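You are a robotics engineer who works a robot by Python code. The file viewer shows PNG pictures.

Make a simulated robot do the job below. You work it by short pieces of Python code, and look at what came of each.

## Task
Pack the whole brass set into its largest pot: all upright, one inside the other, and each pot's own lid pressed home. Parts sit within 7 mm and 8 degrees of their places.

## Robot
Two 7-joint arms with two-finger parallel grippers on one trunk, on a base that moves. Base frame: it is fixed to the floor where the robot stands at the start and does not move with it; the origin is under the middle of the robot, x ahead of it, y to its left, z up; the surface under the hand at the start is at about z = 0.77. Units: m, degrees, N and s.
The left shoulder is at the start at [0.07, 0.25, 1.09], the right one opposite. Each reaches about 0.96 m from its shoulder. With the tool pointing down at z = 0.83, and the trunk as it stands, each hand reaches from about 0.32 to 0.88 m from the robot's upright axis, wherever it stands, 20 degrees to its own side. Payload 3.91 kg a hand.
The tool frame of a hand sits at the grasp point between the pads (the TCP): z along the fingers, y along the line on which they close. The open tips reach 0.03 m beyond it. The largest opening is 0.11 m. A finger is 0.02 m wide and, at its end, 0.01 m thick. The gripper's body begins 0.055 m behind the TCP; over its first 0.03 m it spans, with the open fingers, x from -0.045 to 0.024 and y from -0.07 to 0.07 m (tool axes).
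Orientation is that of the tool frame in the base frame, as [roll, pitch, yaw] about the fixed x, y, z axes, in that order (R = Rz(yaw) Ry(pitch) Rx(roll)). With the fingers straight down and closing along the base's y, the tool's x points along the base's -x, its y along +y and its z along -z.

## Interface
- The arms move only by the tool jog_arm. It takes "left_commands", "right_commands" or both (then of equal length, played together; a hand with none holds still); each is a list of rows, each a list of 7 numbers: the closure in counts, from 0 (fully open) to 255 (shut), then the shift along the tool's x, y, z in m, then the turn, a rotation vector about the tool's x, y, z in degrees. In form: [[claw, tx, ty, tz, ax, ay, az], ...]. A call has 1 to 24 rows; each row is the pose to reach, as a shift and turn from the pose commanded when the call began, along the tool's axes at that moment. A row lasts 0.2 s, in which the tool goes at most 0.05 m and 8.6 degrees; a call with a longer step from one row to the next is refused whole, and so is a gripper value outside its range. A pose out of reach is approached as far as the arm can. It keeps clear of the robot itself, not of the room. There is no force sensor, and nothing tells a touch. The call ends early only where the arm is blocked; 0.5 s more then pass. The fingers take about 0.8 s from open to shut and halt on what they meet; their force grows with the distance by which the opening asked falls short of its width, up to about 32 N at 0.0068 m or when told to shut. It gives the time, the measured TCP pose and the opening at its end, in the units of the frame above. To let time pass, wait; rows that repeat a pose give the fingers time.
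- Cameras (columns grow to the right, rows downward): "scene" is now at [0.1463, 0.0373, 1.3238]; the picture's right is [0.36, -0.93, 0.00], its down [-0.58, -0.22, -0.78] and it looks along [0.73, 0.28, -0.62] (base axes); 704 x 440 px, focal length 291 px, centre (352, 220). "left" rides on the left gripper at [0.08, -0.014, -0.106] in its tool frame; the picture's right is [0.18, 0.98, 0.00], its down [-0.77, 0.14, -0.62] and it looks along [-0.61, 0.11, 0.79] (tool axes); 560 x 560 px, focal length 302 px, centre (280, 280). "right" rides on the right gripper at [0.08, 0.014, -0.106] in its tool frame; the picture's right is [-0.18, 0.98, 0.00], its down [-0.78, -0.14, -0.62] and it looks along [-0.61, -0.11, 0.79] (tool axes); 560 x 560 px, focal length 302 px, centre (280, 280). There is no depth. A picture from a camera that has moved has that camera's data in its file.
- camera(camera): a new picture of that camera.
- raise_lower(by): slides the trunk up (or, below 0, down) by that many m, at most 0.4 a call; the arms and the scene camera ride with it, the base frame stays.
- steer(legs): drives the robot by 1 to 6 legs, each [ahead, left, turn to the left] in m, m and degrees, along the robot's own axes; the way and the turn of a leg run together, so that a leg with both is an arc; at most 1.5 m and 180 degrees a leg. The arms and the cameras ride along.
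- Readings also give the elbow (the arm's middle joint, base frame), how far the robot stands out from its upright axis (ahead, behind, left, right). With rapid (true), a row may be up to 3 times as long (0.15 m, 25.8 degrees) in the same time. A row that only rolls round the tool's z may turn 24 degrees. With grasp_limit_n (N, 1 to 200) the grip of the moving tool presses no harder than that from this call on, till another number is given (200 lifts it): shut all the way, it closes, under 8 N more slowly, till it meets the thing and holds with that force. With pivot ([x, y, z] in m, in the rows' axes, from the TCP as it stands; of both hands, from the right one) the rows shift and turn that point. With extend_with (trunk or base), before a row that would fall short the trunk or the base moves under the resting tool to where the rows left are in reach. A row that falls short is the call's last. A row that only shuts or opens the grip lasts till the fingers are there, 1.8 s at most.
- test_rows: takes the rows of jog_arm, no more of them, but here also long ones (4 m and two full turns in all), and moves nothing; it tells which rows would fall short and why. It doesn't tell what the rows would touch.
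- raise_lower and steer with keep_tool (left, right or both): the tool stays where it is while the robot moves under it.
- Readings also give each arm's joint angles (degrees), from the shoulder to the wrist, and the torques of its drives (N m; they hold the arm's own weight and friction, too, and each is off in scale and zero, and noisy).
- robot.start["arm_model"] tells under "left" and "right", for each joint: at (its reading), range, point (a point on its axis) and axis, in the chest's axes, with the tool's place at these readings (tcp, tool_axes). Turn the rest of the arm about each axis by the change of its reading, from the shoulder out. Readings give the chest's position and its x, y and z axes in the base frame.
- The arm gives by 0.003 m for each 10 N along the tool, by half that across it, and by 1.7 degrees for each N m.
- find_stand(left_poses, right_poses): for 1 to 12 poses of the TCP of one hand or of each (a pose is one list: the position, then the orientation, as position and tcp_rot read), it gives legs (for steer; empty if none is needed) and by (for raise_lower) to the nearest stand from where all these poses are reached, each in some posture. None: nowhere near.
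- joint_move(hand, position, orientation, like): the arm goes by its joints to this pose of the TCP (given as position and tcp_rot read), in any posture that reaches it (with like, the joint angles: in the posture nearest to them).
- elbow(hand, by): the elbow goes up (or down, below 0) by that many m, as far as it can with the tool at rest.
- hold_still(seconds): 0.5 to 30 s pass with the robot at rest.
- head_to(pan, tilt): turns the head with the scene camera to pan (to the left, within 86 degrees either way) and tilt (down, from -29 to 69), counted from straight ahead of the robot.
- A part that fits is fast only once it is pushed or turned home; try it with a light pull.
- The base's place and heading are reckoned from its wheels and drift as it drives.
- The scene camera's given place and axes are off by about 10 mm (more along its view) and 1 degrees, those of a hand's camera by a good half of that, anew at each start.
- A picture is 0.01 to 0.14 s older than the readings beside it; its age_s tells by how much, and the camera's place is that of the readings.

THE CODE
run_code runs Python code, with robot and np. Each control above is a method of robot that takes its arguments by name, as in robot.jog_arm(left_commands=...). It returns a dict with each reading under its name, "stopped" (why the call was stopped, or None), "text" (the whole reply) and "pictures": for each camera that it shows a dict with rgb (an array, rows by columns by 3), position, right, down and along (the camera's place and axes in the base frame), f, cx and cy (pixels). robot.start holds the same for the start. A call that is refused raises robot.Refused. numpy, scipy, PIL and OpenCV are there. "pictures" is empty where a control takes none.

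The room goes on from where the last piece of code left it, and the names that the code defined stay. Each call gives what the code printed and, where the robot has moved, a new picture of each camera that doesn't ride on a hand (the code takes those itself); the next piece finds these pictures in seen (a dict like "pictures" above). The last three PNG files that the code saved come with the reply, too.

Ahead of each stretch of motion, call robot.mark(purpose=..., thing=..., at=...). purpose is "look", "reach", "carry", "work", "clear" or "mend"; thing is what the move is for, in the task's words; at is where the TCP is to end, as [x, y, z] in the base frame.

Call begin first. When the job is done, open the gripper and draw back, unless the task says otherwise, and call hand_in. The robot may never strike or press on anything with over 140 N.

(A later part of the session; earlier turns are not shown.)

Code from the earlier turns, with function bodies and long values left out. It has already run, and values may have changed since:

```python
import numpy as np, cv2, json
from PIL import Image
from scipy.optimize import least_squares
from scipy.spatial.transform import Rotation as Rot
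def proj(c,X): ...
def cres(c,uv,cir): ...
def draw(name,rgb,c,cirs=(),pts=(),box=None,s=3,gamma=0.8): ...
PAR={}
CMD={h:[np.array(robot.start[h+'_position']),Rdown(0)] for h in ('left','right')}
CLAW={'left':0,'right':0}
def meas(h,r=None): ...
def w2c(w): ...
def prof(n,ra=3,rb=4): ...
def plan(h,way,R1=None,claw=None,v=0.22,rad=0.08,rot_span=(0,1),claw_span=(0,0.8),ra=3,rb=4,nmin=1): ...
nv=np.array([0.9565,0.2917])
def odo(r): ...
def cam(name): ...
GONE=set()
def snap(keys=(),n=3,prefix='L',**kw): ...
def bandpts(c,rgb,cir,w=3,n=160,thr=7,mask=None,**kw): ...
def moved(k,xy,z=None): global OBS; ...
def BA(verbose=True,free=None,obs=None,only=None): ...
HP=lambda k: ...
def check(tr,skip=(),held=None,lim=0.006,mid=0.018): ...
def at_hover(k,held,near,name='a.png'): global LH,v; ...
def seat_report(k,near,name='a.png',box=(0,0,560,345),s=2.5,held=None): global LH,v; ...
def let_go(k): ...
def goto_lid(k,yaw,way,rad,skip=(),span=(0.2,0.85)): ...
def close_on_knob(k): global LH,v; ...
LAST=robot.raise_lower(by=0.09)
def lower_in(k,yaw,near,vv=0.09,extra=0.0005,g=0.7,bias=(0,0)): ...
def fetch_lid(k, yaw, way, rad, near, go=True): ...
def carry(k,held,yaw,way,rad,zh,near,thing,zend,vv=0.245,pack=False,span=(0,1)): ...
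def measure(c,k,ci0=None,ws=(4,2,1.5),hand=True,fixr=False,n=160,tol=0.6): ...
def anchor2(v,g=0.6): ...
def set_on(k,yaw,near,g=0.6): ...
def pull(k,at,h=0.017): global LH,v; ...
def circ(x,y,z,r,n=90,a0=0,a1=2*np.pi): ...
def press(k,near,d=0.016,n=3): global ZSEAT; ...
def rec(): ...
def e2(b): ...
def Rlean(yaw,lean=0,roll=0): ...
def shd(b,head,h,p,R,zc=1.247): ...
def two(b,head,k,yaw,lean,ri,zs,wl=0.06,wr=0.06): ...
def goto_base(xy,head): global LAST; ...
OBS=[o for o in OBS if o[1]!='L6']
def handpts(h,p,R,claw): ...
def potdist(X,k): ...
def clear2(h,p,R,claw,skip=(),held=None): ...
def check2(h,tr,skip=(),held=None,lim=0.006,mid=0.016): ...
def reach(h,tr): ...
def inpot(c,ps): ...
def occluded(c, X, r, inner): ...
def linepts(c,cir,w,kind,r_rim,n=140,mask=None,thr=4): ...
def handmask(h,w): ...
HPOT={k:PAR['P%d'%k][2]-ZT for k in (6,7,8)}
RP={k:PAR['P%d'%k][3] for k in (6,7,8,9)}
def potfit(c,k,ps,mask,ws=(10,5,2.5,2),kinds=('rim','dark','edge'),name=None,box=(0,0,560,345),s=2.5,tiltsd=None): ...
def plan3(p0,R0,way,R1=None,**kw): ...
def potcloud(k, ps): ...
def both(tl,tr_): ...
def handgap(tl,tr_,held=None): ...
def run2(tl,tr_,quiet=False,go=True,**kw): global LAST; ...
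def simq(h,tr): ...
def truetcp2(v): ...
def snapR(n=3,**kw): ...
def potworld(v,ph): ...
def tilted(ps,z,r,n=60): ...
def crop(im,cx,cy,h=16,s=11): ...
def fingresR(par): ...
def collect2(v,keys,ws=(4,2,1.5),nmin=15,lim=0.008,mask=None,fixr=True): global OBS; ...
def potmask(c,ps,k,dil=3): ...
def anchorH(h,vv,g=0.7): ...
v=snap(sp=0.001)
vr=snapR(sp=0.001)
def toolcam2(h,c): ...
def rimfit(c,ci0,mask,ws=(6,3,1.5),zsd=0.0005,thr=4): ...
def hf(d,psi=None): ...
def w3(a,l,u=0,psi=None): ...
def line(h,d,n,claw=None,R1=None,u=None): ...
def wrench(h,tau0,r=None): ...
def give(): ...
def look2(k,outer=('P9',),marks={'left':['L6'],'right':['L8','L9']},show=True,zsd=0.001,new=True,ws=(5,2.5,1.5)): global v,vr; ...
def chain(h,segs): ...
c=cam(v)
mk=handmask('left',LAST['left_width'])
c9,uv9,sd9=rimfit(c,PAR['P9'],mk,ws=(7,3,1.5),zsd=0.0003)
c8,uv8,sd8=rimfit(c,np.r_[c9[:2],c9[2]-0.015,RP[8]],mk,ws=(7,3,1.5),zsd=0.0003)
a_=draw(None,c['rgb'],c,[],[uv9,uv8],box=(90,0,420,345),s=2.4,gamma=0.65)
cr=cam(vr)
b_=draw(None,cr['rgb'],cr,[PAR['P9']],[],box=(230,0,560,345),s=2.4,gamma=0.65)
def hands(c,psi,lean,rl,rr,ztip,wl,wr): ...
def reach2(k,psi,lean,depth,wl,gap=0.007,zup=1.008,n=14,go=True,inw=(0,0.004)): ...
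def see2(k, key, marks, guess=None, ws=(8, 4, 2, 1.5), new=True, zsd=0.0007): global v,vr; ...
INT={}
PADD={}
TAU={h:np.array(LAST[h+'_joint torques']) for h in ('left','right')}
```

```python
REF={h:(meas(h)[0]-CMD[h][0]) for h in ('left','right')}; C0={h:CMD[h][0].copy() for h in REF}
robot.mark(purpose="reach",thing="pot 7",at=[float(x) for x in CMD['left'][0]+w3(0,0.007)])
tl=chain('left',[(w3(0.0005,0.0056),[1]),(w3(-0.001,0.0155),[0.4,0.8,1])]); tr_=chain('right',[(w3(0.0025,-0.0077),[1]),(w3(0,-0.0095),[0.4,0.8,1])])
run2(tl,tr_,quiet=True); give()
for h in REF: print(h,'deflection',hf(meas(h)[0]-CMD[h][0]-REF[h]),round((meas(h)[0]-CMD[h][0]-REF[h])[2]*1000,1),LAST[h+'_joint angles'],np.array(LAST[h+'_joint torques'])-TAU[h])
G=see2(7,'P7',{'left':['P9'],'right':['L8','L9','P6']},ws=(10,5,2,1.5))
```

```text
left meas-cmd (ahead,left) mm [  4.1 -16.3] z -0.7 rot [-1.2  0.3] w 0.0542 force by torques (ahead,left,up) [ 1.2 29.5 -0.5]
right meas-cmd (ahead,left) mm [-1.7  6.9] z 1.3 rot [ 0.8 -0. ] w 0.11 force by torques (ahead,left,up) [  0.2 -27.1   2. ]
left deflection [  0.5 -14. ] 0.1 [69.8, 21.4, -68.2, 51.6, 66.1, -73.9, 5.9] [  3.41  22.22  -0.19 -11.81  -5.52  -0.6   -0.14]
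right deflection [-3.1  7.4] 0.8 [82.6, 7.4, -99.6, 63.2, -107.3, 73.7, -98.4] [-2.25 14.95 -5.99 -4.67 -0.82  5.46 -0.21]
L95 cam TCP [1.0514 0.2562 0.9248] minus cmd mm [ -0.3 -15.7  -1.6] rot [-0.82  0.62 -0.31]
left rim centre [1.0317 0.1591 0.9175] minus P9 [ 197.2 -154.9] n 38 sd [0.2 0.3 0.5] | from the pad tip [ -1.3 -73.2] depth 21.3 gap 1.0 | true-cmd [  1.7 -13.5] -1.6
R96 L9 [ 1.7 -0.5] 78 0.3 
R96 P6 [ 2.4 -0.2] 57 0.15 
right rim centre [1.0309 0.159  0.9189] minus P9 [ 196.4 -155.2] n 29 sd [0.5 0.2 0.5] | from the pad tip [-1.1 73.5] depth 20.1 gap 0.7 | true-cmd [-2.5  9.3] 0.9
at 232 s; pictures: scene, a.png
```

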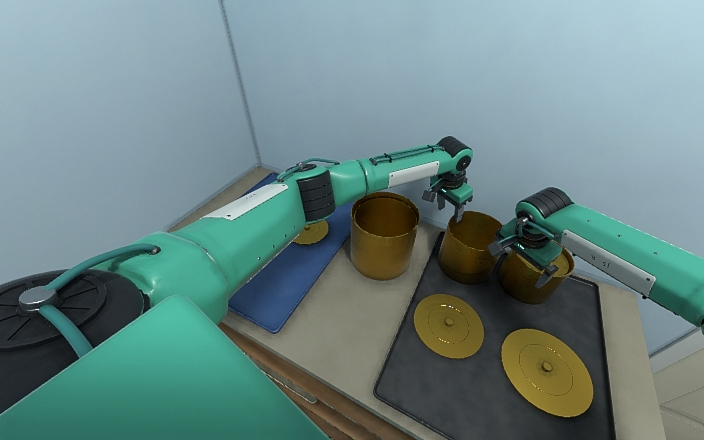

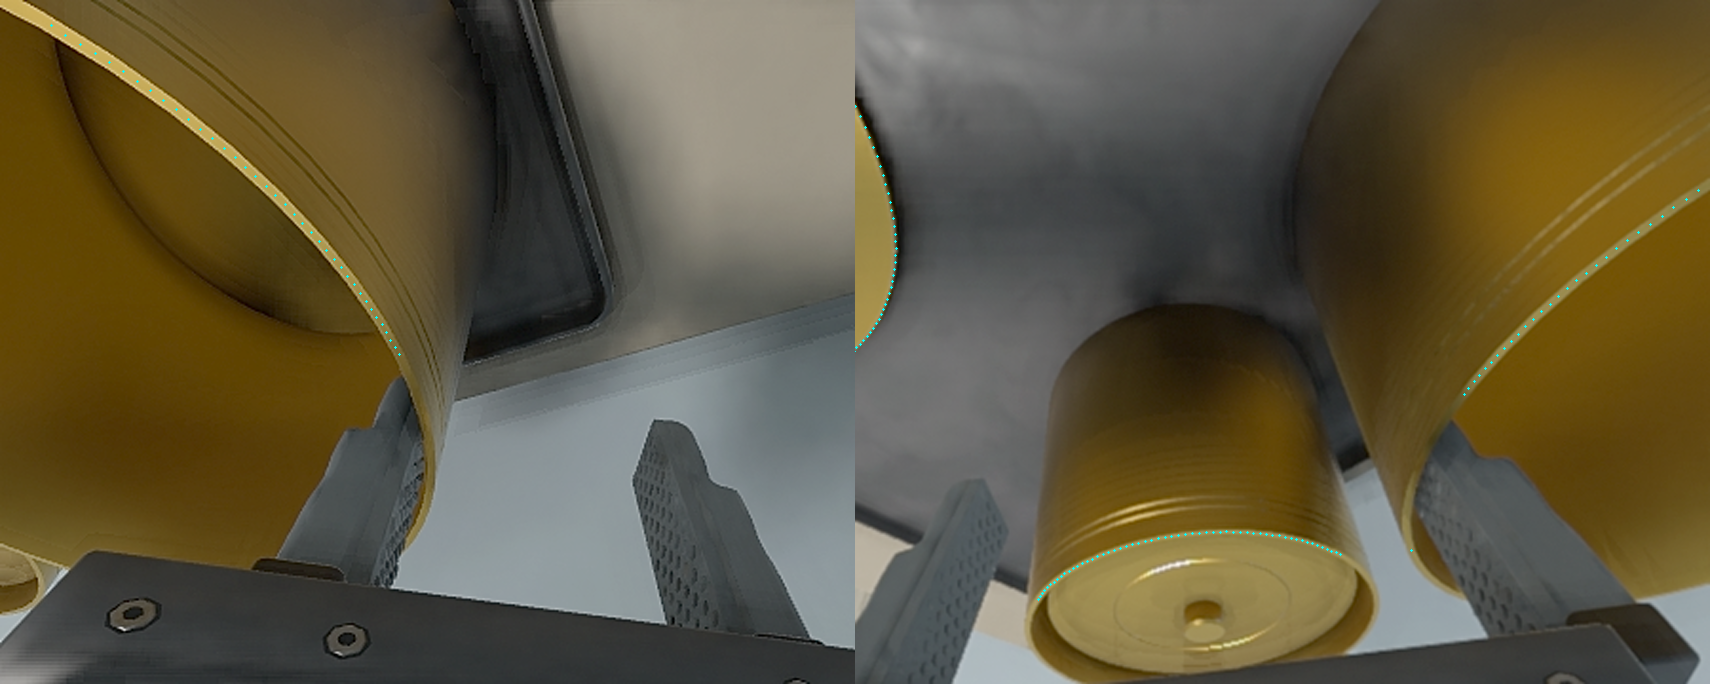

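```python
def rigid(c0,way,dpsi=0,dsp=(0,0),**kw):
    # both hands ride with the pot's rim centre; dsp changes the spread on the way
    t3=plan3(c0,np.eye(3),way,Rot.from_euler('z',dpsi,degrees=True).as_matrix(),**kw); out={}; n=len(t3)
    for h,d in zip(('left','right'),dsp):
        p0,R0=CMD[h]; out[h]=[(CLAW[h],c+Q@(p0-c0+w3(0,d)*(i+1)/n),Q@R0) for i,(_,c,Q) in enumerate(t3)]
    return out['left'],out['right'],t3
def checkpot(k,t3,skip=()):
    X0=np.concatenate([circ(0,0,-z,RP[k]+0.0013,60) for z in np.linspace(0,HPOT[k],8)]); out=[]
    for _,c,Q in t3:
        X=X0+c; ds={kk:potdist(X,kk) for kk in ('P6','P7','P8','P9') if kk not in GONE and kk not in skip}; ds['wall']=1.18-(X[:,:2]@nv).max(); kk=min(ds,key=ds.get); out.append((round(float(ds[kk]),4),kk))
    print('pot clearance',min(out),'row',out.index(min(out))+1,'of',len(out)); return min(out)[0]
cen=np.mean(list(G.values()),0); GONE.add('P7'); zh=PAR['P9'][2]+HPOT[7]+0.022
aim=PAR['P9'][:2]+0.4*(PAR['P8'][:2]-PAR['P9'][:2])
tl,tr_,t3=rigid(cen,[cen+[-0.005,0.006,0.12],np.r_[cen[:2]+0.25*(aim-cen[:2]),zh+0.006],np.r_[aim,zh]],dsp=(-0.001,0.002),rad=[0.06,0.06],v=0.17,ra=4,rb=5)
assert checkpot(7,t3)>0.012
check2('left',tl); check2('right',tr_); simq('left',tl); simq('right',tr_); run2(tl,tr_,go=False)
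robot.mark(purpose="carry",thing="pot 7",at=[float(x) for x in np.r_[tl[-1][1][:2],0.927]])
run2(tl,tr_); give()
GH={h:INT[h].copy() for h in INT}
G=see2(7,None,{'left':['L6','P9','P8'],'right':['L8','L9','P6','P9']},guess=GH,ws=(5,2.5,1.5))
```

```text
pot clearance (0.0211, 'P6') row 1 of 16
left least clearance (0.0484, 'cam', 'P9') at row 1 of 16 ; in transit (0.0678, 'back', 'wall')
right least clearance (0.0286, 'finger', 'P6') at row 1 of 16 ; in transit (0.1417, 'finger', 'P9')
left [ 78.  27. -66.  60.  69. -86.   7.] 0.0 [0.64 0.42 1.19]
left [ 79.  45. -61.  76.  75. -92.   5.] 0.0 [0.57 0.51 1.2 ]
left [ 76.  56. -59.  82.  79. -92.   1.] 0.0 [0.5  0.55 1.2 ]
right [  93.    8.  -95.   68. -101.   84.  -98.] 0.0 [ 0.77 -0.28  1.27]
right [ 97.  -4. -92.  67. -97.  91. -88.] 0.0 [ 0.75 -0.19  1.3 ]
right [ 97. -14. -91.  63. -97.  92. -83.] 0.0 [ 0.73 -0.13  1.3 ]
16 rows: every row is in reach
left t 235.7 pos [0.8997 0.4534 1.12  ] err mm [  1.3 -14.9  -1.5] rot err [-0.98  0.45 -0.68] w 0.0549 stopped None
   q [75.5, 54.9, -59.2, 82.9, 79.1, -92.6, 2.7] tau [25.01, 21.09, 11.12, -9.16, -6.6, 0.01, -0.2] elbow [0.5023, 0.55, 1.2019] chest z 1.2516
right t 235.7 pos [0.8422 0.2328 1.122 ] err mm [1.3 7.4 0.5] rot err [ 0.77 -0.09 -0.19] w 0.11 stopped None
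   q [97.9, -13.9, -91.5, 62.8, -96.8, 91.6, -82.2] tau [25.14, 12.79, 3.11, -2.52, 0.54, 6.33, -0.13] elbow [0.7268, -0.1247, 1.3046] chest z 1.2516
left meas-cmd (ahead,left) mm [  4.9 -14.2] z -1.5 rot [-1.1  0.2] w 0.0549 force by torques (ahead,left,up) [-4.2 38.4 -3.7]
right meas-cmd (ahead,left) mm [-0.5  7.5] z 0.5 rot [0.8 0.1] w 0.11 force by torques (ahead,left,up) [  5.7 -32.5  -1.7]
L97 cam TCP [0.8985 0.4549 1.1197] minus cmd mm [  0.2 -13.4  -1.8] rot [-0.67  0.68 -0.65]
L97 P9 [-0.6 -0.9] 37 0.16 
L97 P8 [-0. -1.] 20 0.27 
left rim centre [0.879  0.358  1.1132] minus P9 [1.  1.2] n 39 sd [0.3 0.4 0.7] | from the pad tip [ -0.7 -73. ] depth 21.8 gap 1.2 | true-cmd [  1.3 -10.8] -1.4
R98 L8 [ 1.9 -1.2] 127 0.33 
R98 L9 [ 2.1 -0.8] 177 0.42 
R98 P6 [ 3.5 -1.2] 101 0.21 
R98 P9 [2.  0.1] 47 0.14 
right rim centre [0.8797 0.3579 1.1122] minus P9 [1.6 1.2] n 29 sd [0.5 0.1 0.4] | from the pad tip [-0.3 74.1] depth 19.3 gap 0.1 | true-cmd [-1.9  8.5] -0.1
at 236 s; pictures: scene, a.png
```

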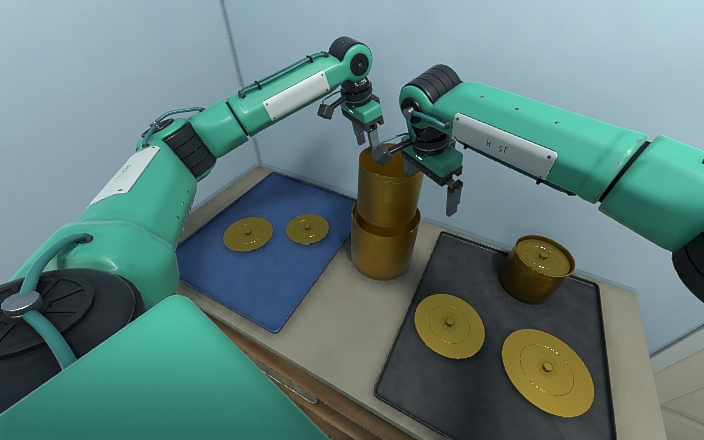

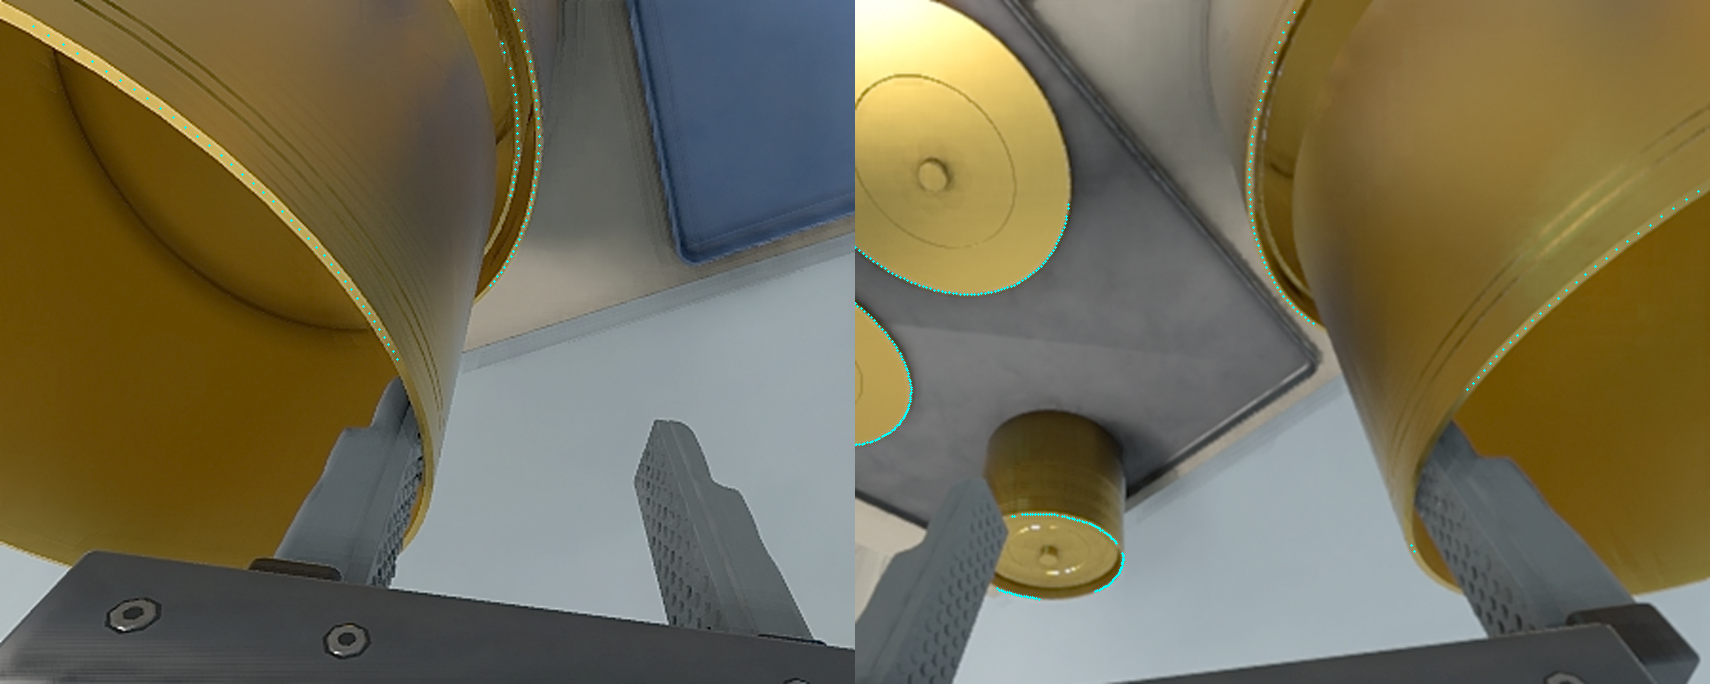

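```python
def potfit2(k,ps,ws=(6,3,2),kinds=('rim','dark','edge'),show=True):
    r=RP[k]; H=HPOT[k]; F={'rim':(0,0,0,r),'dark':(0,0,-H+0.0025,r-0.0037),'edge':(0,0,-H,r+0.001)}; ps=np.array(ps,float); p00=ps.copy()
    C={'left':cam(v),'right':cam(vr)}; MK={h:handmask(h,LAST[h+'_width']) for h in C}
    for w in ws:
        U={}
        for h in C:
            cp=inpot(C[h],ps)
            for kd in kinds:
                uv=bandpts(cp,cp['rgb'],F[kd],w,n=300,thr=4,mask=MK[h]) if kd=='rim' else linepts(cp,F[kd],w,kd,r,n=200,mask=MK[h],thr=3)
                if len(uv)>3: U[h,kd]=uv
        def f(p,split=False):
            o={key:cres(inpot(C[key[0]],p),U[key],F[key[1]]) for key in U}
            if split: return o
            return np.concatenate([o[key]*(0.4 if key[1]=='rim' else 0.6) for key in o]+[(p[:3]-p00[:3])/0.01,(p[3:]-p00[3:])/0.2])
        so=least_squares(f,ps,loss='cauchy',f_scale=0.6,x_scale=[.001]*3+[.01]*2); ps=so.x
    bot=tilted(ps,-H,0,1)[0]
    print('pot',k,'rim centre minus P9',hf(ps[:3]-PAR['P9'][:3]),'z',ps[2].round(4),'bottom',hf(bot-PAR['P9'][:3]),'tilt',np.degrees(ps[3:]).round(2),{a[0]+b:(len(e),round(float(np.median(e)),2)) for (a,b),e in f(ps,True).items()})
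    if show: Image.fromarray(np.hstack([draw(None,C[h]['rgb'],C[h],[],[U[key] for key in U if key[0]==h],box=bx,s=2.3,gamma=0.65) for h,bx in (('left',(0,0,340,330)),('right',(220,0,560,330)))])).save('a.png')
    return ps
pw=potfit2(7,np.r_[np.mean(list(G.values()),0),0,0]); print('P8 minus P9',hf(PAR['P8']-PAR['P9']))
vs=snap(prefix='S',n=4); c=cam(vs); collect2(vs,['L6','L7','L8','L9','P6'],ws=(2,1.5)); BA(free=['v_'+vs],obs=[o for o in OBS if o[0]==vs],verbose=False); c=cam(vs)
draw('c.png',c['rgb'],c,[PAR['P9']],[proj(c,np.r_[tilted(pw,0,RP[7]),tilted(pw,-HPOT[7],RP[7]+.001)])],box=(330,120,450,290),s=6,gamma=0.65);
```

```text
pot 7 rim centre minus P9 [1.  0.7] z 1.1116 bottom [-1.8 -0.2] tilt [-0.05  1.2 ] {'lrim': (40, -0.17), 'ldark': (62, -0.06), 'ledge': (25, 0.1), 'rrim': (28, -0.28), 'redge': (25, 0.5)}
P8 minus P9 [ 1.2 -1.3]
S99 L6 [0.1 0.6] 193 0.18 
S99 L7 [0.2 0.6] 200 0.14 
S99 L8 [-0.   0.4] 200 0.21 
S99 L9 [-0.1  0.1] 200 0.2 
S99 P6 [-1.   0.7] 136 0.22
at 236 s; pictures: a.png, c.png
```

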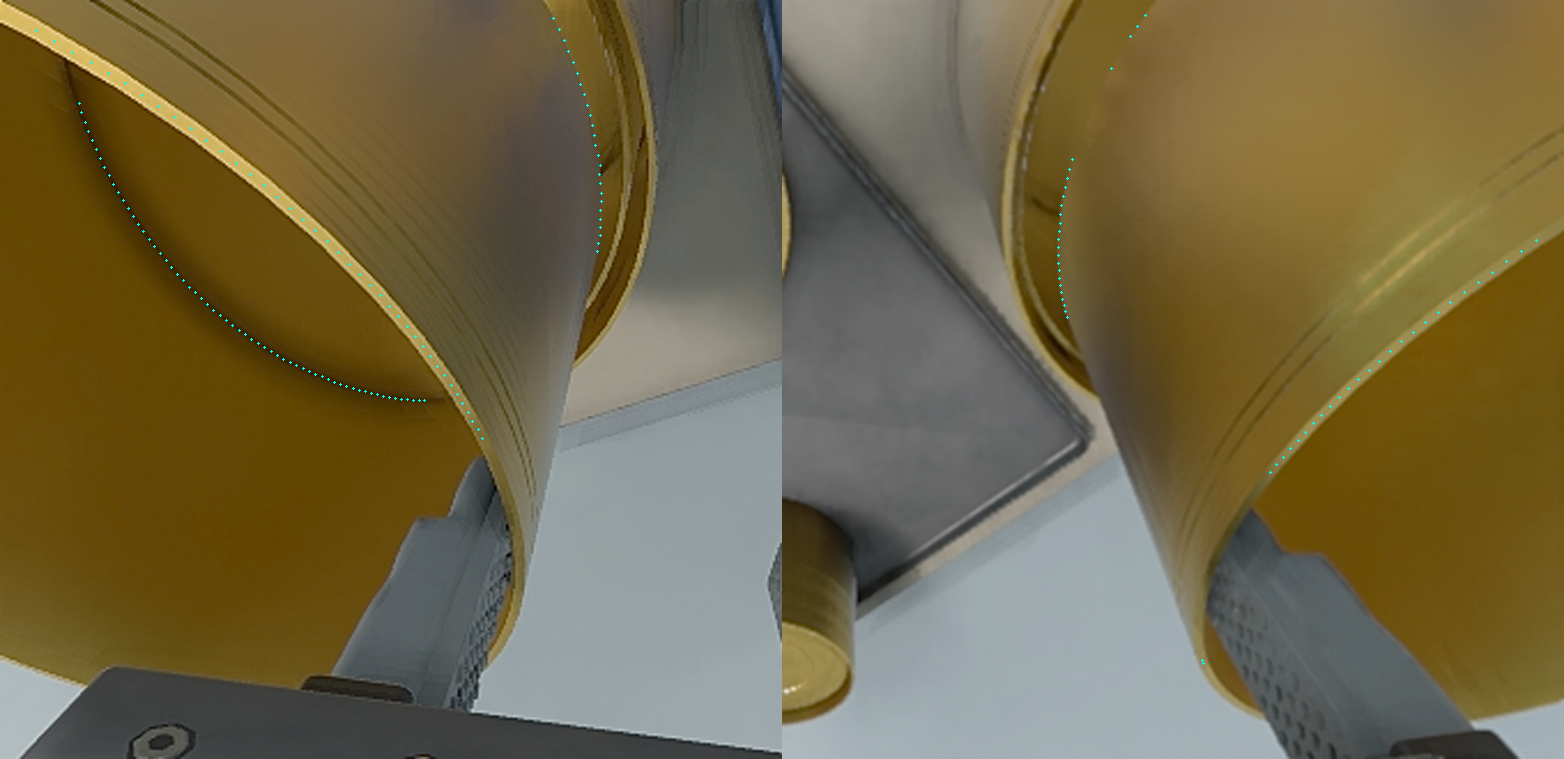

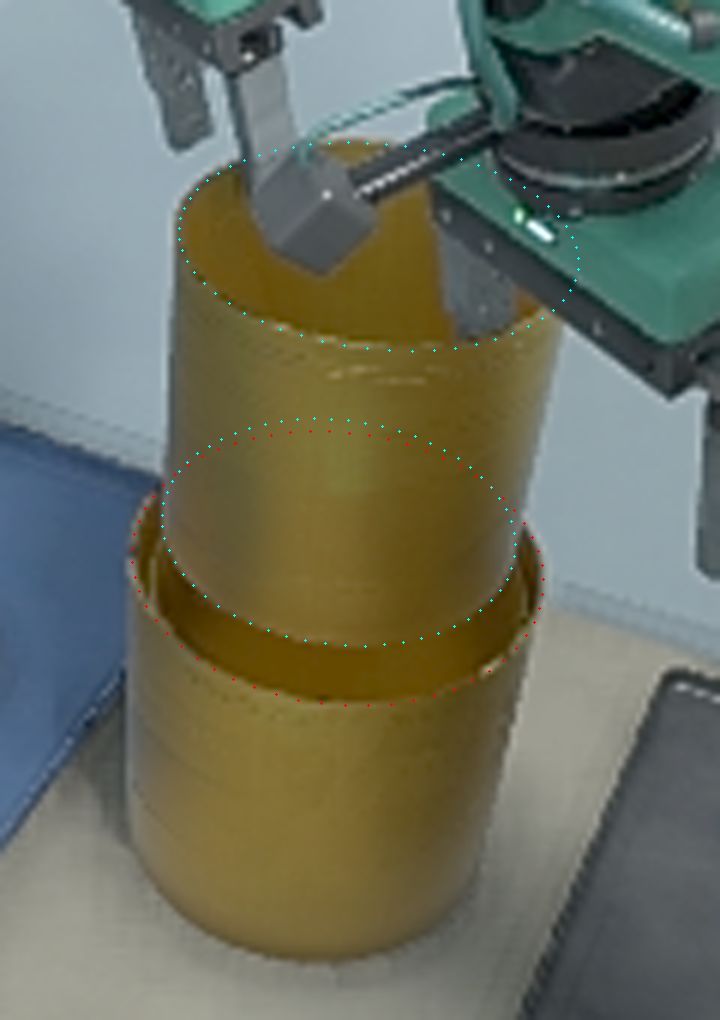

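```python
def lower2(k,pw,aim,zf,vv=0.11,over=0.0012):
    Q1=Rot.from_rotvec([-pw[3],-pw[4],0]).as_matrix(); c0=pw[:3]
    t3=plan3(c0,np.eye(3),[np.r_[aim,c0[2]-0.018],np.r_[aim,zf-over]],Q1,v=vv,rad=0.008,ra=3,rb=5,rot_span=(0,0.1))
    out={h:[(CLAW[h],c+Q@(CMD[h][0]-c0),Q@CMD[h][1]) for _,c,Q in t3] for h in ('left','right')}
    check2('left',out['left'],lim=0.002); check2('right',out['right'],lim=0.002); return out['left'],out['right']
tl,tr_=lower2(7,pw,PAR['P9'][:2]+w3(0.0005,-0.0006)[:2],PAR['P8'][2]-0.015)
run2(tl,tr_); give()
GH={h:INT[h].copy() for h in INT}
G=see2(7,None,{'left':['L6','P9','P8'],'right':['L8','L9','P6','P9']},guess=GH,ws=(4,2.5,1.5))
```

```text
left least clearance (-0.0012, 'finger', 'P8') at row 10 of 13 ; in transit None
Traceback (most recent call last):
  File "code130", line 6, in <module>
    tl,tr_=lower2(7,pw,PAR['P9'][:2]+w3(0.0005,-0.0006)[:2],PAR['P8'][2]-0.015)
           ~~~~~~^^^^^^^^^^^^^^^^^^^^^^^^^^^^^^^^^^^^^^^^^^^^^^^^^^^^^^^^^^^^^^
  File "code130", line 5, in lower2
    check2('left',out['left'],lim=0.002); check2('right',out['right'],lim=0.002); return out['left'],out['right']
    ~~~~~~^^^^^^^^^^^^^^^^^^^^^^^^^^^^^^
  File "code110", line 30, in check2
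    if cs[i][0]<lim or (fast and min(fast)[0]<mid): raise RuntimeError('too close; nothing moved')
                                                    ^^^^^^^^^^^^^^^^^^^^^^^^^^^^^^^^^^^^^^^^^^^^^^
RuntimeError: too close; nothing moved
at 236 s; pictures: none, as the robot has not moved
```

```python
def check_true(h,tr,vv,**kw):
    d=truetcp2(vv)[0]-CMD[h][0]; old=CMD[h]; CMD[h]=[old[0]+d,old[1]]
    try: check2(h,[(c,p+d,R) for c,p,R in tr],**kw)
    finally: CMD[h]=old
def lower2(k,pw,aim,zf,vv=0.11,over=0.0012):
    Q1=Rot.from_rotvec([-pw[3],-pw[4],0]).as_matrix(); c0=pw[:3]
    t3=plan3(c0,np.eye(3),[np.r_[aim,c0[2]-0.018],np.r_[aim,zf-over]],Q1,v=vv,rad=0.008,ra=3,rb=5,rot_span=(0,0.1))
    out={h:[(CLAW[h],c+Q@(CMD[h][0]-c0),Q@CMD[h][1]) for _,c,Q in t3] for h in ('left','right')}
    check_true('left',out['left'],v,lim=0.002); check_true('right',out['right'],vr,lim=0.002); return out['left'],out['right']
tl,tr_=lower2(7,pw,PAR['P9'][:2]+w3(0.0005,-0.0006)[:2],PAR['P8'][2]-0.015)
run2(tl,tr_); give()
GH={h:INT[h].copy() for h in INT}
G=see2(7,None,{'left':['L6','P9','P8'],'right':['L8','L9','P6','P9']},guess=GH,ws=(4,2.5,1.5))
```

```text
left least clearance (0.0027, 'finger', 'P8') at row 13 of 13 ; in transit None
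right least clearance (0.0064, 'finger', 'P8') at row 13 of 13 ; in transit None
left t 238.6 pos [0.8973 0.4525 0.9278] err mm [ -0.  -14.8  -0.1] rot err [-0.94  0.8  -0.42] w 0.0542 stopped None
   q [58.7, 54.2, -62.6, 80.8, 72.7, -72.5, 1.3] tau [24.69, 23.8, 11.46, -8.9, -5.6, 0.33, -0.26] elbow [0.48, 0.5466, 1.1302] chest z 1.2538
right t 238.6 pos [0.8399 0.2296 0.9293] err mm [0.  5.3 2.8] rot err [ 0.69  0.18 -0.43] w 0.11 stopped None
   q [82.9, -15.4, -103.6, 60.4, -106.7, 77.9, -78.2] tau [22.66, 8.35, 0.48, -2.45, 0.66, 5.43, -0.12] elbow [0.7221, -0.1185, 1.2042] chest z 1.2538
left meas-cmd (ahead,left) mm [  3.5 -14.3] z -0.1 rot [-1.1  0.6] w 0.0542 force by torques (ahead,left,up) [-11.4  33.4  -4.5]
right meas-cmd (ahead,left) mm [-1.2  5.1] z 2.8 rot [0.6 0.3] w 0.11 force by torques (ahead,left,up) [  1.7 -21.4  -6.6]
L100 cam TCP [0.8962 0.4517 0.9273] minus cmd mm [ -1.2 -15.5  -0.6] rot [-0.87  1.03 -0.53]
L100 L6 [-0.3 -1.3] 15 0.1 
L100 P8 [ 1.5 -2.2] 16 0.24 
left rim centre [0.8763 0.3558 0.9195] minus P9 [-1.2 -1.6] n 0 sd [9000. 9000. 9000.] | from the pad tip [ -1.1 -73.4] depth 21.7 gap 0.8 | true-cmd [ -0.2 -12.3] -1.6
R101 L8 [0.4 1.3] 150 0.27 
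R101 L9 [1.1 1.6] 96 0.22 
right rim centre [0.8777 0.3556 0.9197] minus P9 [ 0.2 -1.4] n 0 sd [9000. 9000. 9000.] | from the pad tip [-0.4 74. ] depth 19.7 gap 0.2 | true-cmd [-3.   7.1] 1.5
at 239 s; pictures: scene, a.png
```

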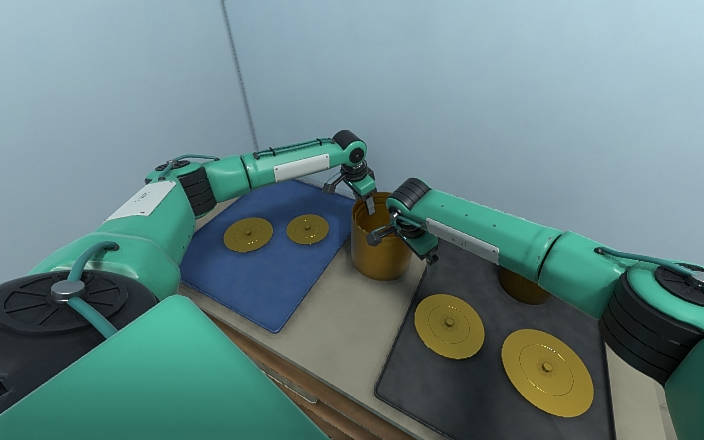

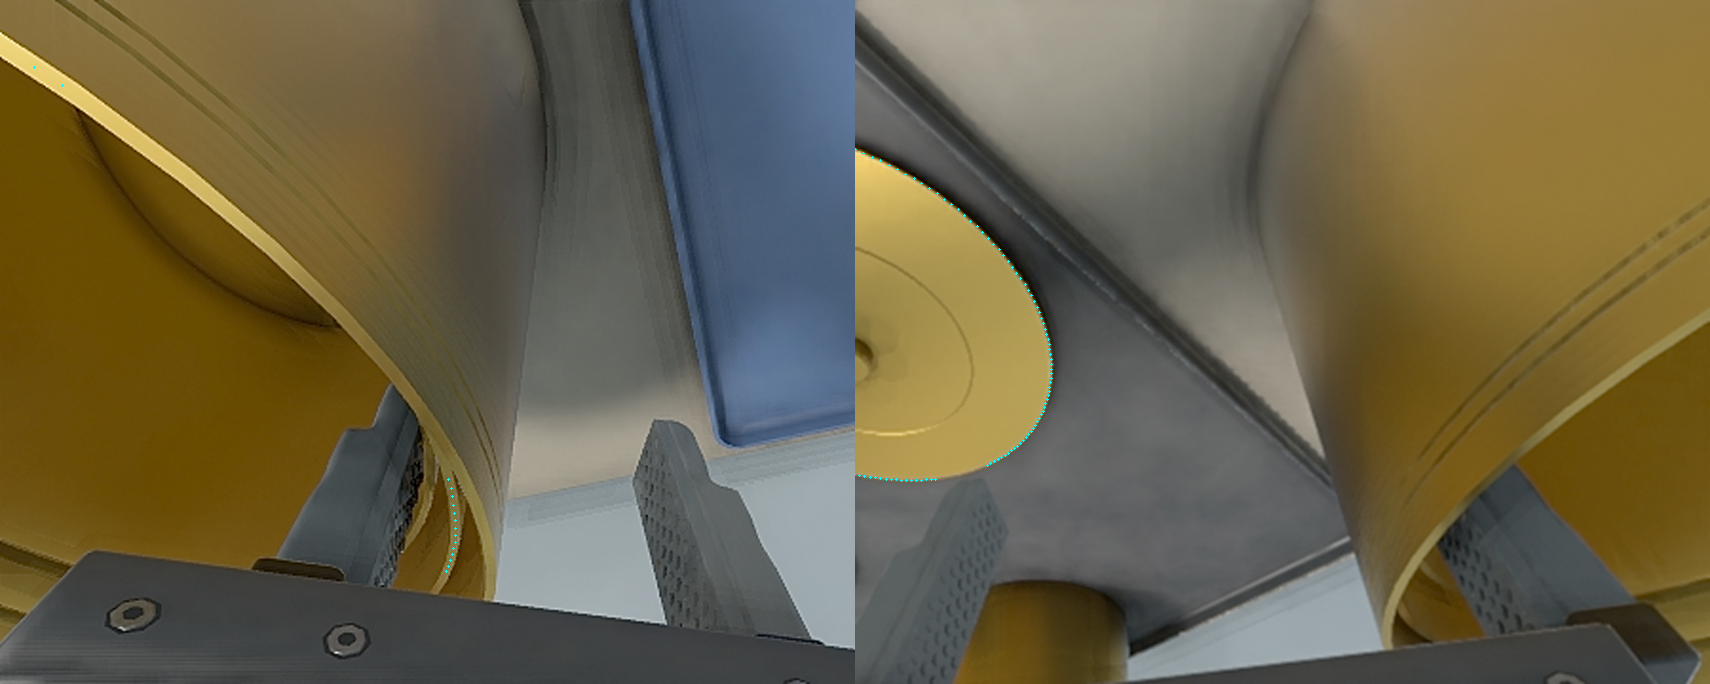

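```python
def padloc(k,marks={'left':['L6'],'right':['L8','L9']}):
    global OBS
    out={}; ims=[]
    for h,vv,sg,bx in (('left',v,-1,(0,0,450,360)),('right',vr,1,(110,0,560,360))):
        OBS=[o for o in OBS if not(o[0]==vv and o[1][0]=='P')]; PAR['v_'+vv]=np.zeros(6); c=cam(vv); mk=handmask(h,LAST[h+'_width'])
        ci,uv,sd=rimfit(c,PAR['P9'],mk,ws=(16,8,4,2),zsd=0.001,thr=3)
        if len(uv)>10: OBS.append((vv,'P9',uv))
        BA(free=['v_'+vv],obs=[o for o in OBS if o[0]==vv],verbose=False); c=cam(vv); p,R=truetcp2(vv); g=p+R@INT[h]; out[h]=g
        print(h,'P9 pts',len(uv),'raw shift',hf(ci-PAR['P9']),'res',np.abs(cres(c,uv,PAR['P9'])).mean().round(2) if len(uv) else None,'-> pot centre minus P9',hf(g-PAR['P9'][:3]),'z',g[2].round(4),'| true-cmd',hf(p-CMD[h][0]),round((p-CMD[h][0])[2]*1000,1))
        ims.append(draw(None,c['rgb'],c,[np.r_[g,RP[k]],PAR['P%d'%(k+1)]],[uv],box=bx,s=1.9,gamma=0.65))
    Image.fromarray(np.hstack(ims)).save('a.png'); return out
INT['left']=INT['left']+truetcp2(v)[1].T@w3(0,0.00035)
G=padloc(7)
```

```text
left P9 pts 38 raw shift [ 0.1 -1.8] res 0.16 -> pot centre minus P9 [-0.3 -1.1] z 0.9196 | true-cmd [  0.5 -12.2] -1.5
right P9 pts 12 raw shift [0.3 1.5] res 0.09 -> pot centre minus P9 [ 0.1 -1.5] z 0.9192 | true-cmd [-3.1  7. ] 1.1
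at 239 s; pictures: a.png
```

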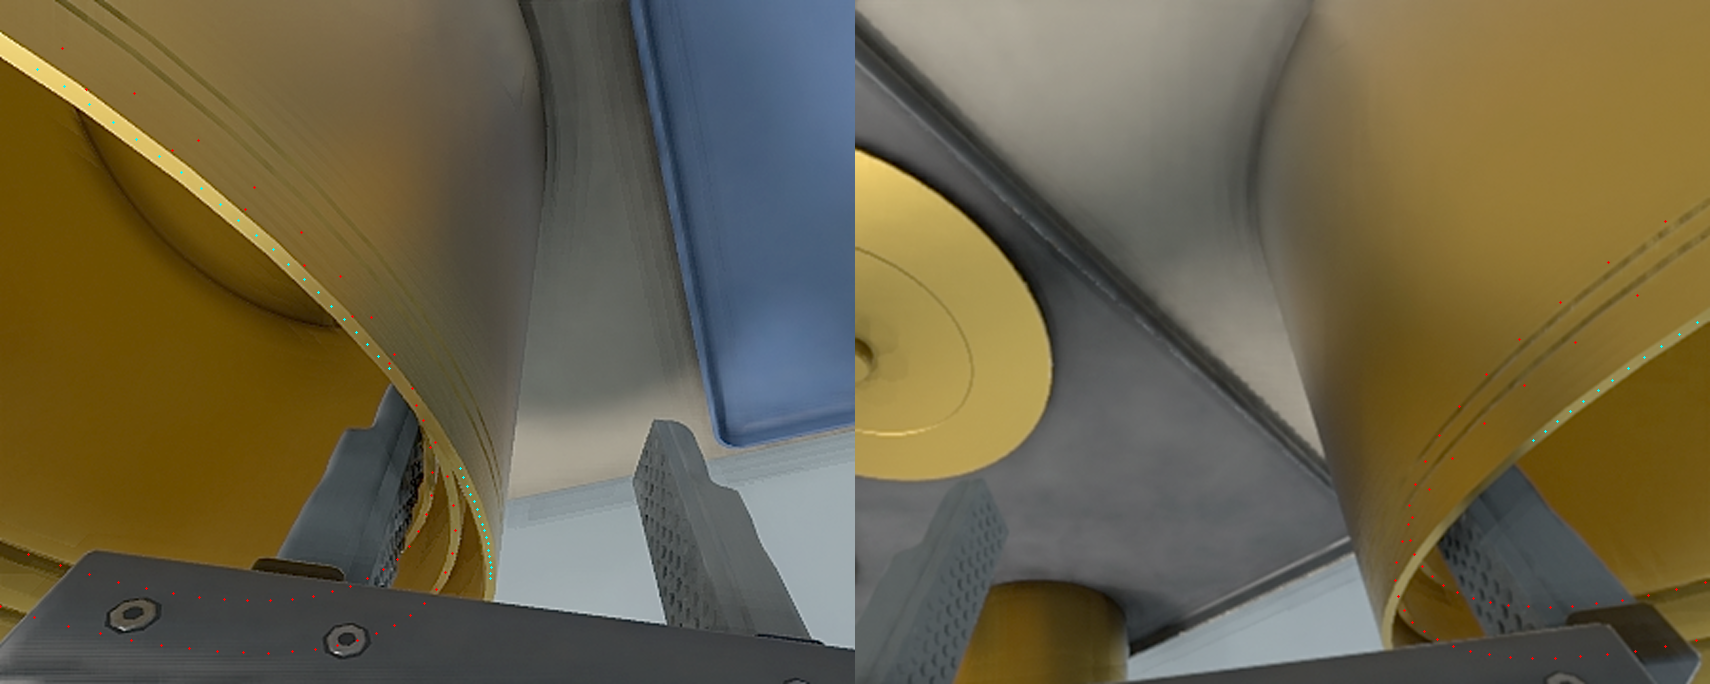

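```python
b_=odo(LAST)
for ln in (12,15,18):
    print(ln,[(y,round(two(b_[:2],b_[2],'P6',y,ln,0.08,(0.89,0.95),wl=0.05,wr=0.11),3)) for y in range(0,26,4)], [(y,round(two(b_[:2],b_[2],'P9',y,ln,0.08,(0.89,1.09),wl=0.05,wr=0.11),3)) for y in range(-20,16,6)])
print(PAR['P6'],LAST['left_width'],CLAW)
```

```text
12 [(0, np.float64(0.755)), (4, np.float64(0.749)), (8, np.float64(0.743)), (12, np.float64(0.737)), (16, np.float64(0.745)), (20, np.float64(0.754)), (24, np.float64(0.764))] [(-20, np.float64(0.698)), (-14, np.float64(0.698)), (-8, np.float64(0.701)), (-2, np.float64(0.705)), (4, np.float64(0.711)), (10, np.float64(0.719))]
15 [(0, np.float64(0.745)), (4, np.float64(0.739)), (8, np.float64(0.733)), (12, np.float64(0.727)), (16, np.float64(0.734)), (20, np.float64(0.744)), (24, np.float64(0.754))] [(-20, np.float64(0.695)), (-14, np.float64(0.694)), (-8, np.float64(0.696)), (-2, np.float64(0.699)), (4, np.float64(0.704)), (10, np.float64(0.711))]
18 [(0, np.float64(0.735)), (4, np.float64(0.729)), (8, np.float64(0.723)), (12, np.float64(0.718)), (16, np.float64(0.724)), (20, np.float64(0.734)), (24, np.float64(0.744))] [(-20, np.float64(0.692)), (-14, np.float64(0.691)), (-8, np.float64(0.691)), (-2, np.float64(0.693)), (4, np.float64(0.697)), (10, np.float64(0.703))]
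[1.08960541 0.00163384 0.89922096 0.06861916] 0.0542 {'left': np.float64(139.0909090909091), 'right': np.float64(0.0)}
at 239 s; pictures: none, as the robot has not moved
```

```python
g7=np.mean(list(G.values()),0); moved('P7',g7[:2],PAR['P8'][2]-0.015); GONE.discard('P7')
robot.mark(purpose="clear",thing="pot 7",at=[float(x) for x in meas('left')[0]])
tl=chain('left',[(w3(0,-0.0125,0.0005),prof(3,2,2)),(w3(0,-0.003,0.003),[1])]); tr_=chain('right',[(w3(-0.003,0.0066,0.001),prof(3,2,2)),(w3(0,0.003,0.003),[1])])
sav={h:CMD[h] for h in CMD}; CMD['left']=[tl[-1][1],tl[-1][2]]; CMD['right']=[tr_[-1][1],tr_[-1][2]]
try:
    ri=RP[6]-0.0019; T=hands(PAR['P6'],12,13,ri-0.007,ri-0.007,PAR['P6'][2]-0.0072,0.05,0.11); tr={}
    for h,i_ in (('left',-0.002),('right',0.002)):
        p0=CMD[h][0]; p1,R1=T[h]
        tr[h]=plan(h,[np.r_[p0[:2],1.008]+w3(0,i_),np.r_[p1[:2],0.995],p1],R1,rad=[0.03,0.05],v=0.245,rb=5,ra=2,rot_span=(0.2,0.8),nmin=17); check2(h,tr[h],lim=0.0005,mid=0.012)
    a_,b_=both(tr['left'],tr['right']); handgap(a_,b_); simq('left',a_); simq('right',b_)
finally: CMD.update(sav)
run2(tl+a_,tr_+b_,go=False)
run2(tl,tr_,quiet=True); give()
robot.mark(purpose="reach",thing="pot 6",at=[float(x) for x in T['left'][0]])
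run2(a_,b_); PSI=12
G=see2(6,'P6',{'left':[],'right':['L9']}); TAU={h:np.array(LAST[h+'_joint torques']) for h in ('left','right')}; give()
vs=snap(prefix='S',n=4); collect2(vs,['L6','L7','L8','L9'],ws=(2,1.5)); BA(free=['v_'+vs],obs=[o for o in OBS if o[0]==vs],verbose=False); c=cam(vs)
draw('c.png',c['rgb'],c,[PAR['P9'],PAR['P8'],PAR['P7']],box=(335,175,435,250),s=12,gamma=0.65);
```

```text
left least clearance (0.0013, 'finger', 'P7') at row 1 of 17 ; in transit (0.0223, 'finger', 'P9')
right least clearance (0.002, 'finger', 'P7') at row 1 of 17 ; in transit (0.017, 'finger', 'P9')
least gap between the hands 0.068 at row 12
left [ 68.  41. -64.  81.  66. -83.  22.] 0.0 [0.57 0.49 1.14]
left [ 75.   9. -69.  53.  57. -86.  45.] 0.0 [0.68 0.3  1.16]
left [ 72.  -1. -70.  36.  55. -77.  41.] 0.0 [0.69 0.23 1.14]
right [  89.   -0. -100.   68. -102.   79.  -96.] 0.0 [ 0.76 -0.22  1.25]
right [  87.   16.  -97.   55.  -95.   71. -144.] 0.0 [ 0.76 -0.33  1.23]
right [  81.   14.  -97.   42.  -95.   65. -154.] 0.0 [ 0.76 -0.32  1.19]
21 rows: every row is in reach
left meas-cmd (ahead,left) mm [ 1.7 -1.7] z 1.0 rot [-0.1  0.3] w 0.0498 force by torques (ahead,left,up) [-12.9   4.5  -3.7]
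right meas-cmd (ahead,left) mm [ 1.4 -2.6] z -0.6 rot [-0.1  0.1] w 0.1099 force by torques (ahead,left,up) [ 1.3  8.7 -7.9]
left t 244.7 pos [1.0664 0.0801 0.9214] err mm [ 1.  -3.   0.1] rot err [-0.1  -0.02 -0.22] w 0.0498 stopped None
   q [71.9, -0.5, -69.9, 37.6, 54.6, -77.2, 41.5] tau [27.13, -2.03, 4.13, 3.8, 0.08, -0.01, -0.06] elbow [0.6854, 0.2315, 1.1382] chest z 1.2541
right t 244.7 pos [ 1.1063 -0.1173  0.923 ] err mm [-0.6 -5.3  1.7] rot err [ 0.07  0.12 -0.18] w 0.1099 stopped None
   q [80.9, 15.1, -95.9, 44.6, -96.3, 66.0, -153.2] tau [32.56, 0.11, 6.38, -1.98, -0.05, -0.28, 0.17] elbow [0.7587, -0.33, 1.189] chest z 1.2541
L102 cam TCP [1.0676 0.0809 0.9203] minus cmd mm [ 2.2 -2.3 -1. ] rot [ 0.08  0.18 -0.24]
left rim centre [1.09   0.0031 0.8989] minus P9 [ 134.  -390.3] n 115 sd [0.  0.  0.1] | from the pad tip [ -0.5 -58.2] depth 8.0 gap 8.5 | true-cmd [ 1.3 -0.3] -1.0
right rim centre [1.089  0.0032 0.8992] minus P9 [ 133.  -390.1] n 69 sd [0.1 0.1 0.2] | from the pad tip [ 1.  63.1] depth 5.5 gap 3.6 | true-cmd [-1.1 -1.7] 1.7
left meas-cmd (ahead,left) mm [ 0.4 -3.2] z 0.1 rot [-0.1  0. ] w 0.0498 force by torques (ahead,left,up) [0. 0. 0.]
right meas-cmd (ahead,left) mm [-1.6 -5.1] z 1.7 rot [0.1 0.1] w 0.1099 force by torques (ahead,left,up) [0. 0. 0.]
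S104 L6 [0.2 9.7] 32 0.29 SKIP
S104 L7 [0.1 0.7] 94 0.18 
S104 L8 [-0.   0.5] 200 0.15 
S104 L9 [0. 0.] 200 0.18
at 245 s; pictures: scene, a.png, c.png
```

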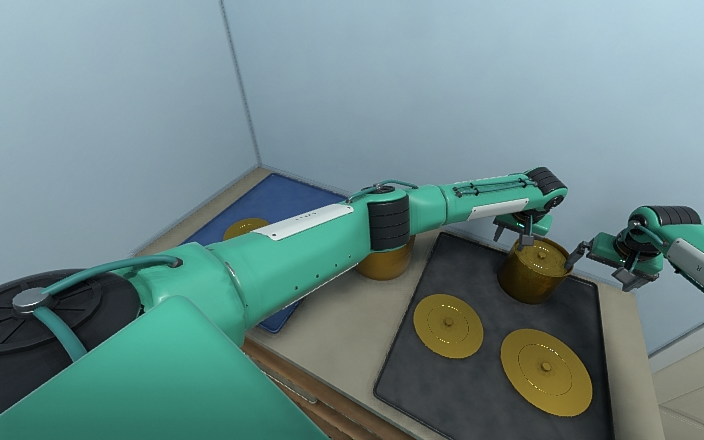

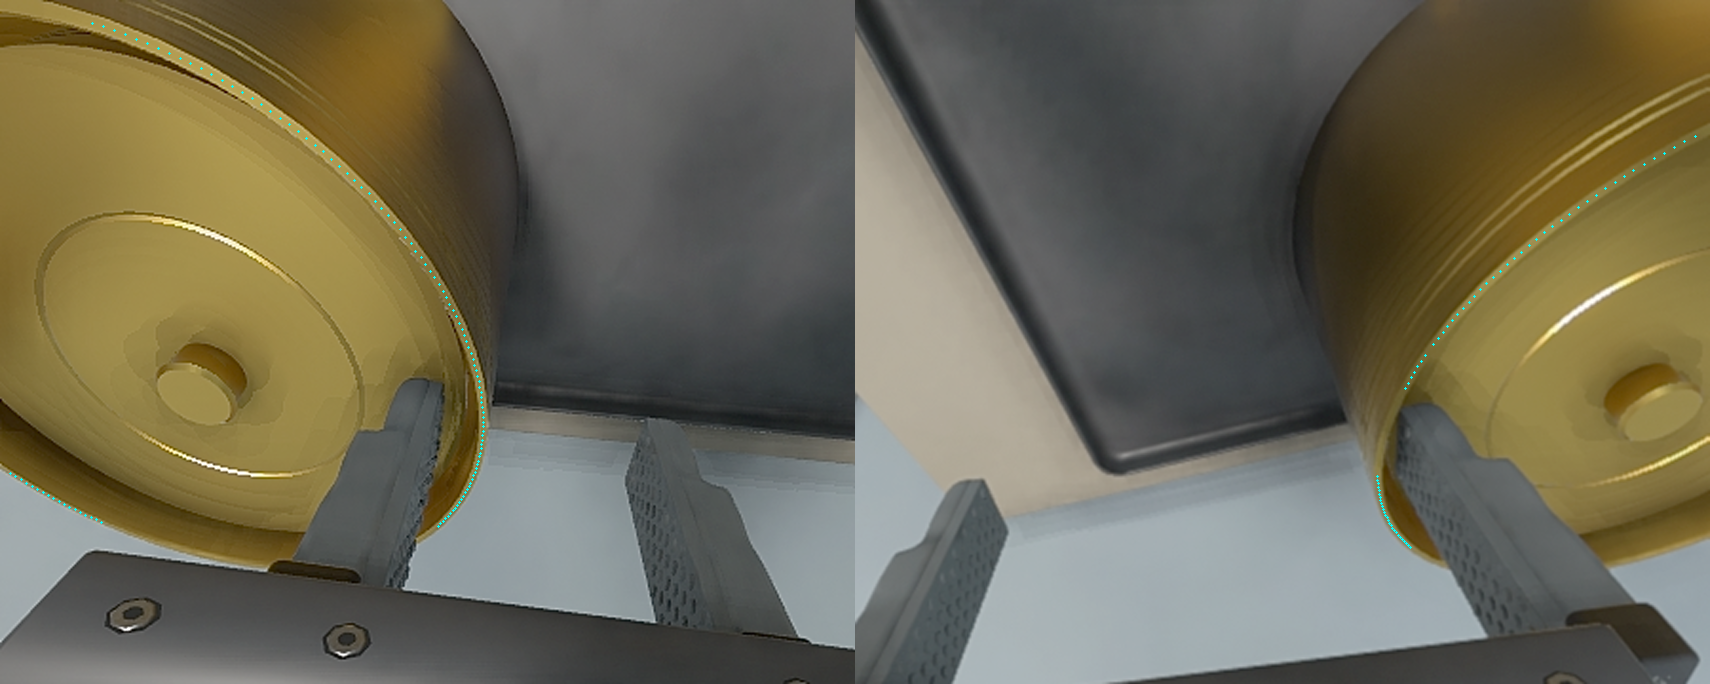

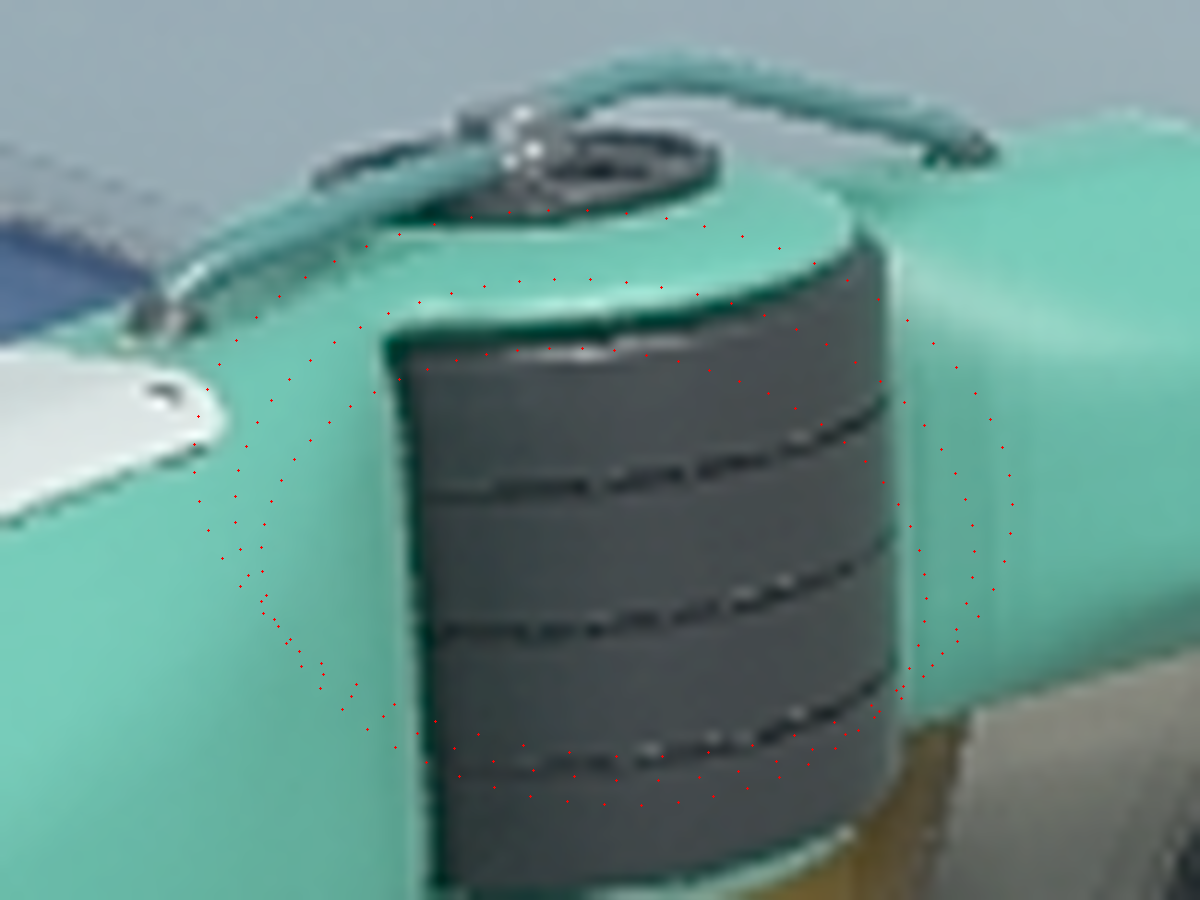

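```python
def rollrows(h,segs):
    p,R0=CMD[h]; p=p.copy(); a=0; out=[]
    for d,da,u in segs:
        out+=[(CLAW[h],p+np.array(d)*t,Rot.from_rotvec(w3(1,0)*np.radians(a+da*t)).as_matrix()@R0) for t in u]; p=p+np.array(d); a+=da
    return out
REF={h:(meas(h)[0]-CMD[h][0]) for h in ('left','right')}
robot.mark(purpose="reach",thing="pot 6",at=[float(x) for x in CMD['left'][0]+w3(0,0.008)])
u_=[0.3,0.6,0.85,1]
tl=rollrows('left',[(w3(0.0006,0.0082,-0.0011),0,[1]),(w3(0,0.0195),1.3,u_)]); tr_=rollrows('right',[(w3(0.0021,-0.0033,-0.0035),0,[1]),(w3(0,-0.0155),-1.2,u_)])
run2(tl,tr_,quiet=True); give()
for h in REF: print(h,'deflection',hf(meas(h)[0]-CMD[h][0]-REF[h]),round((meas(h)[0]-CMD[h][0]-REF[h])[2]*1000,1),LAST[h+'_joint angles'],np.array(LAST[h+'_joint torques'])-TAU[h])
G=see2(6,'P6',{'left':[],'right':['L9']},ws=(10,5,2,1.5))
```

```text
left meas-cmd (ahead,left) mm [ -0.2 -18.9] z 0.1 rot [-1.8 -0.1] w 0.0555 force by torques (ahead,left,up) [-5.6 32.9  6.2]
right meas-cmd (ahead,left) mm [-0.  10.6] z 1.3 rot [1.9 0.3] w 0.11 force by torques (ahead,left,up) [ -1.9 -29.8  -3.5]
left deflection [ -0.6 -15.7] 0.0 [71.0, 2.3, -69.5, 41.9, 54.4, -77.8, 42.1] [ 1.49 23.7  -1.48 -9.76 -4.47 -4.75 -0.14]
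right deflection [ 1.6 15.7] -0.4 [80.6, 15.0, -95.5, 43.3, -95.6, 65.8, -155.2] [ -1.24  24.29  -7.63 -12.15  -4.98   2.59   0.  ]
L105 cam TCP [1.0631 0.0914 0.9209] minus cmd mm [  2.9 -18.9   0.7] rot [-1.63 -0.35 -0.65]
left rim centre [1.0888 0.0029 0.8994] minus P9 [ 132.7 -390.3] n 67 sd [0.  0.1 0.1] | from the pad tip [  0.6 -66.3] depth 7.6 gap 0.4 | true-cmd [ -1.5 -16.8] 0.7
right rim centre [1.0897 0.0038 0.8991] minus P9 [ 133.8 -389.6] n 39 sd [0.3 0.4 0.6] | from the pad tip [-1.2 67.2] depth 7.2 gap -0.5 | true-cmd [ 0.7 13.1] 2.9
at 246 s; pictures: scene, a.png
```

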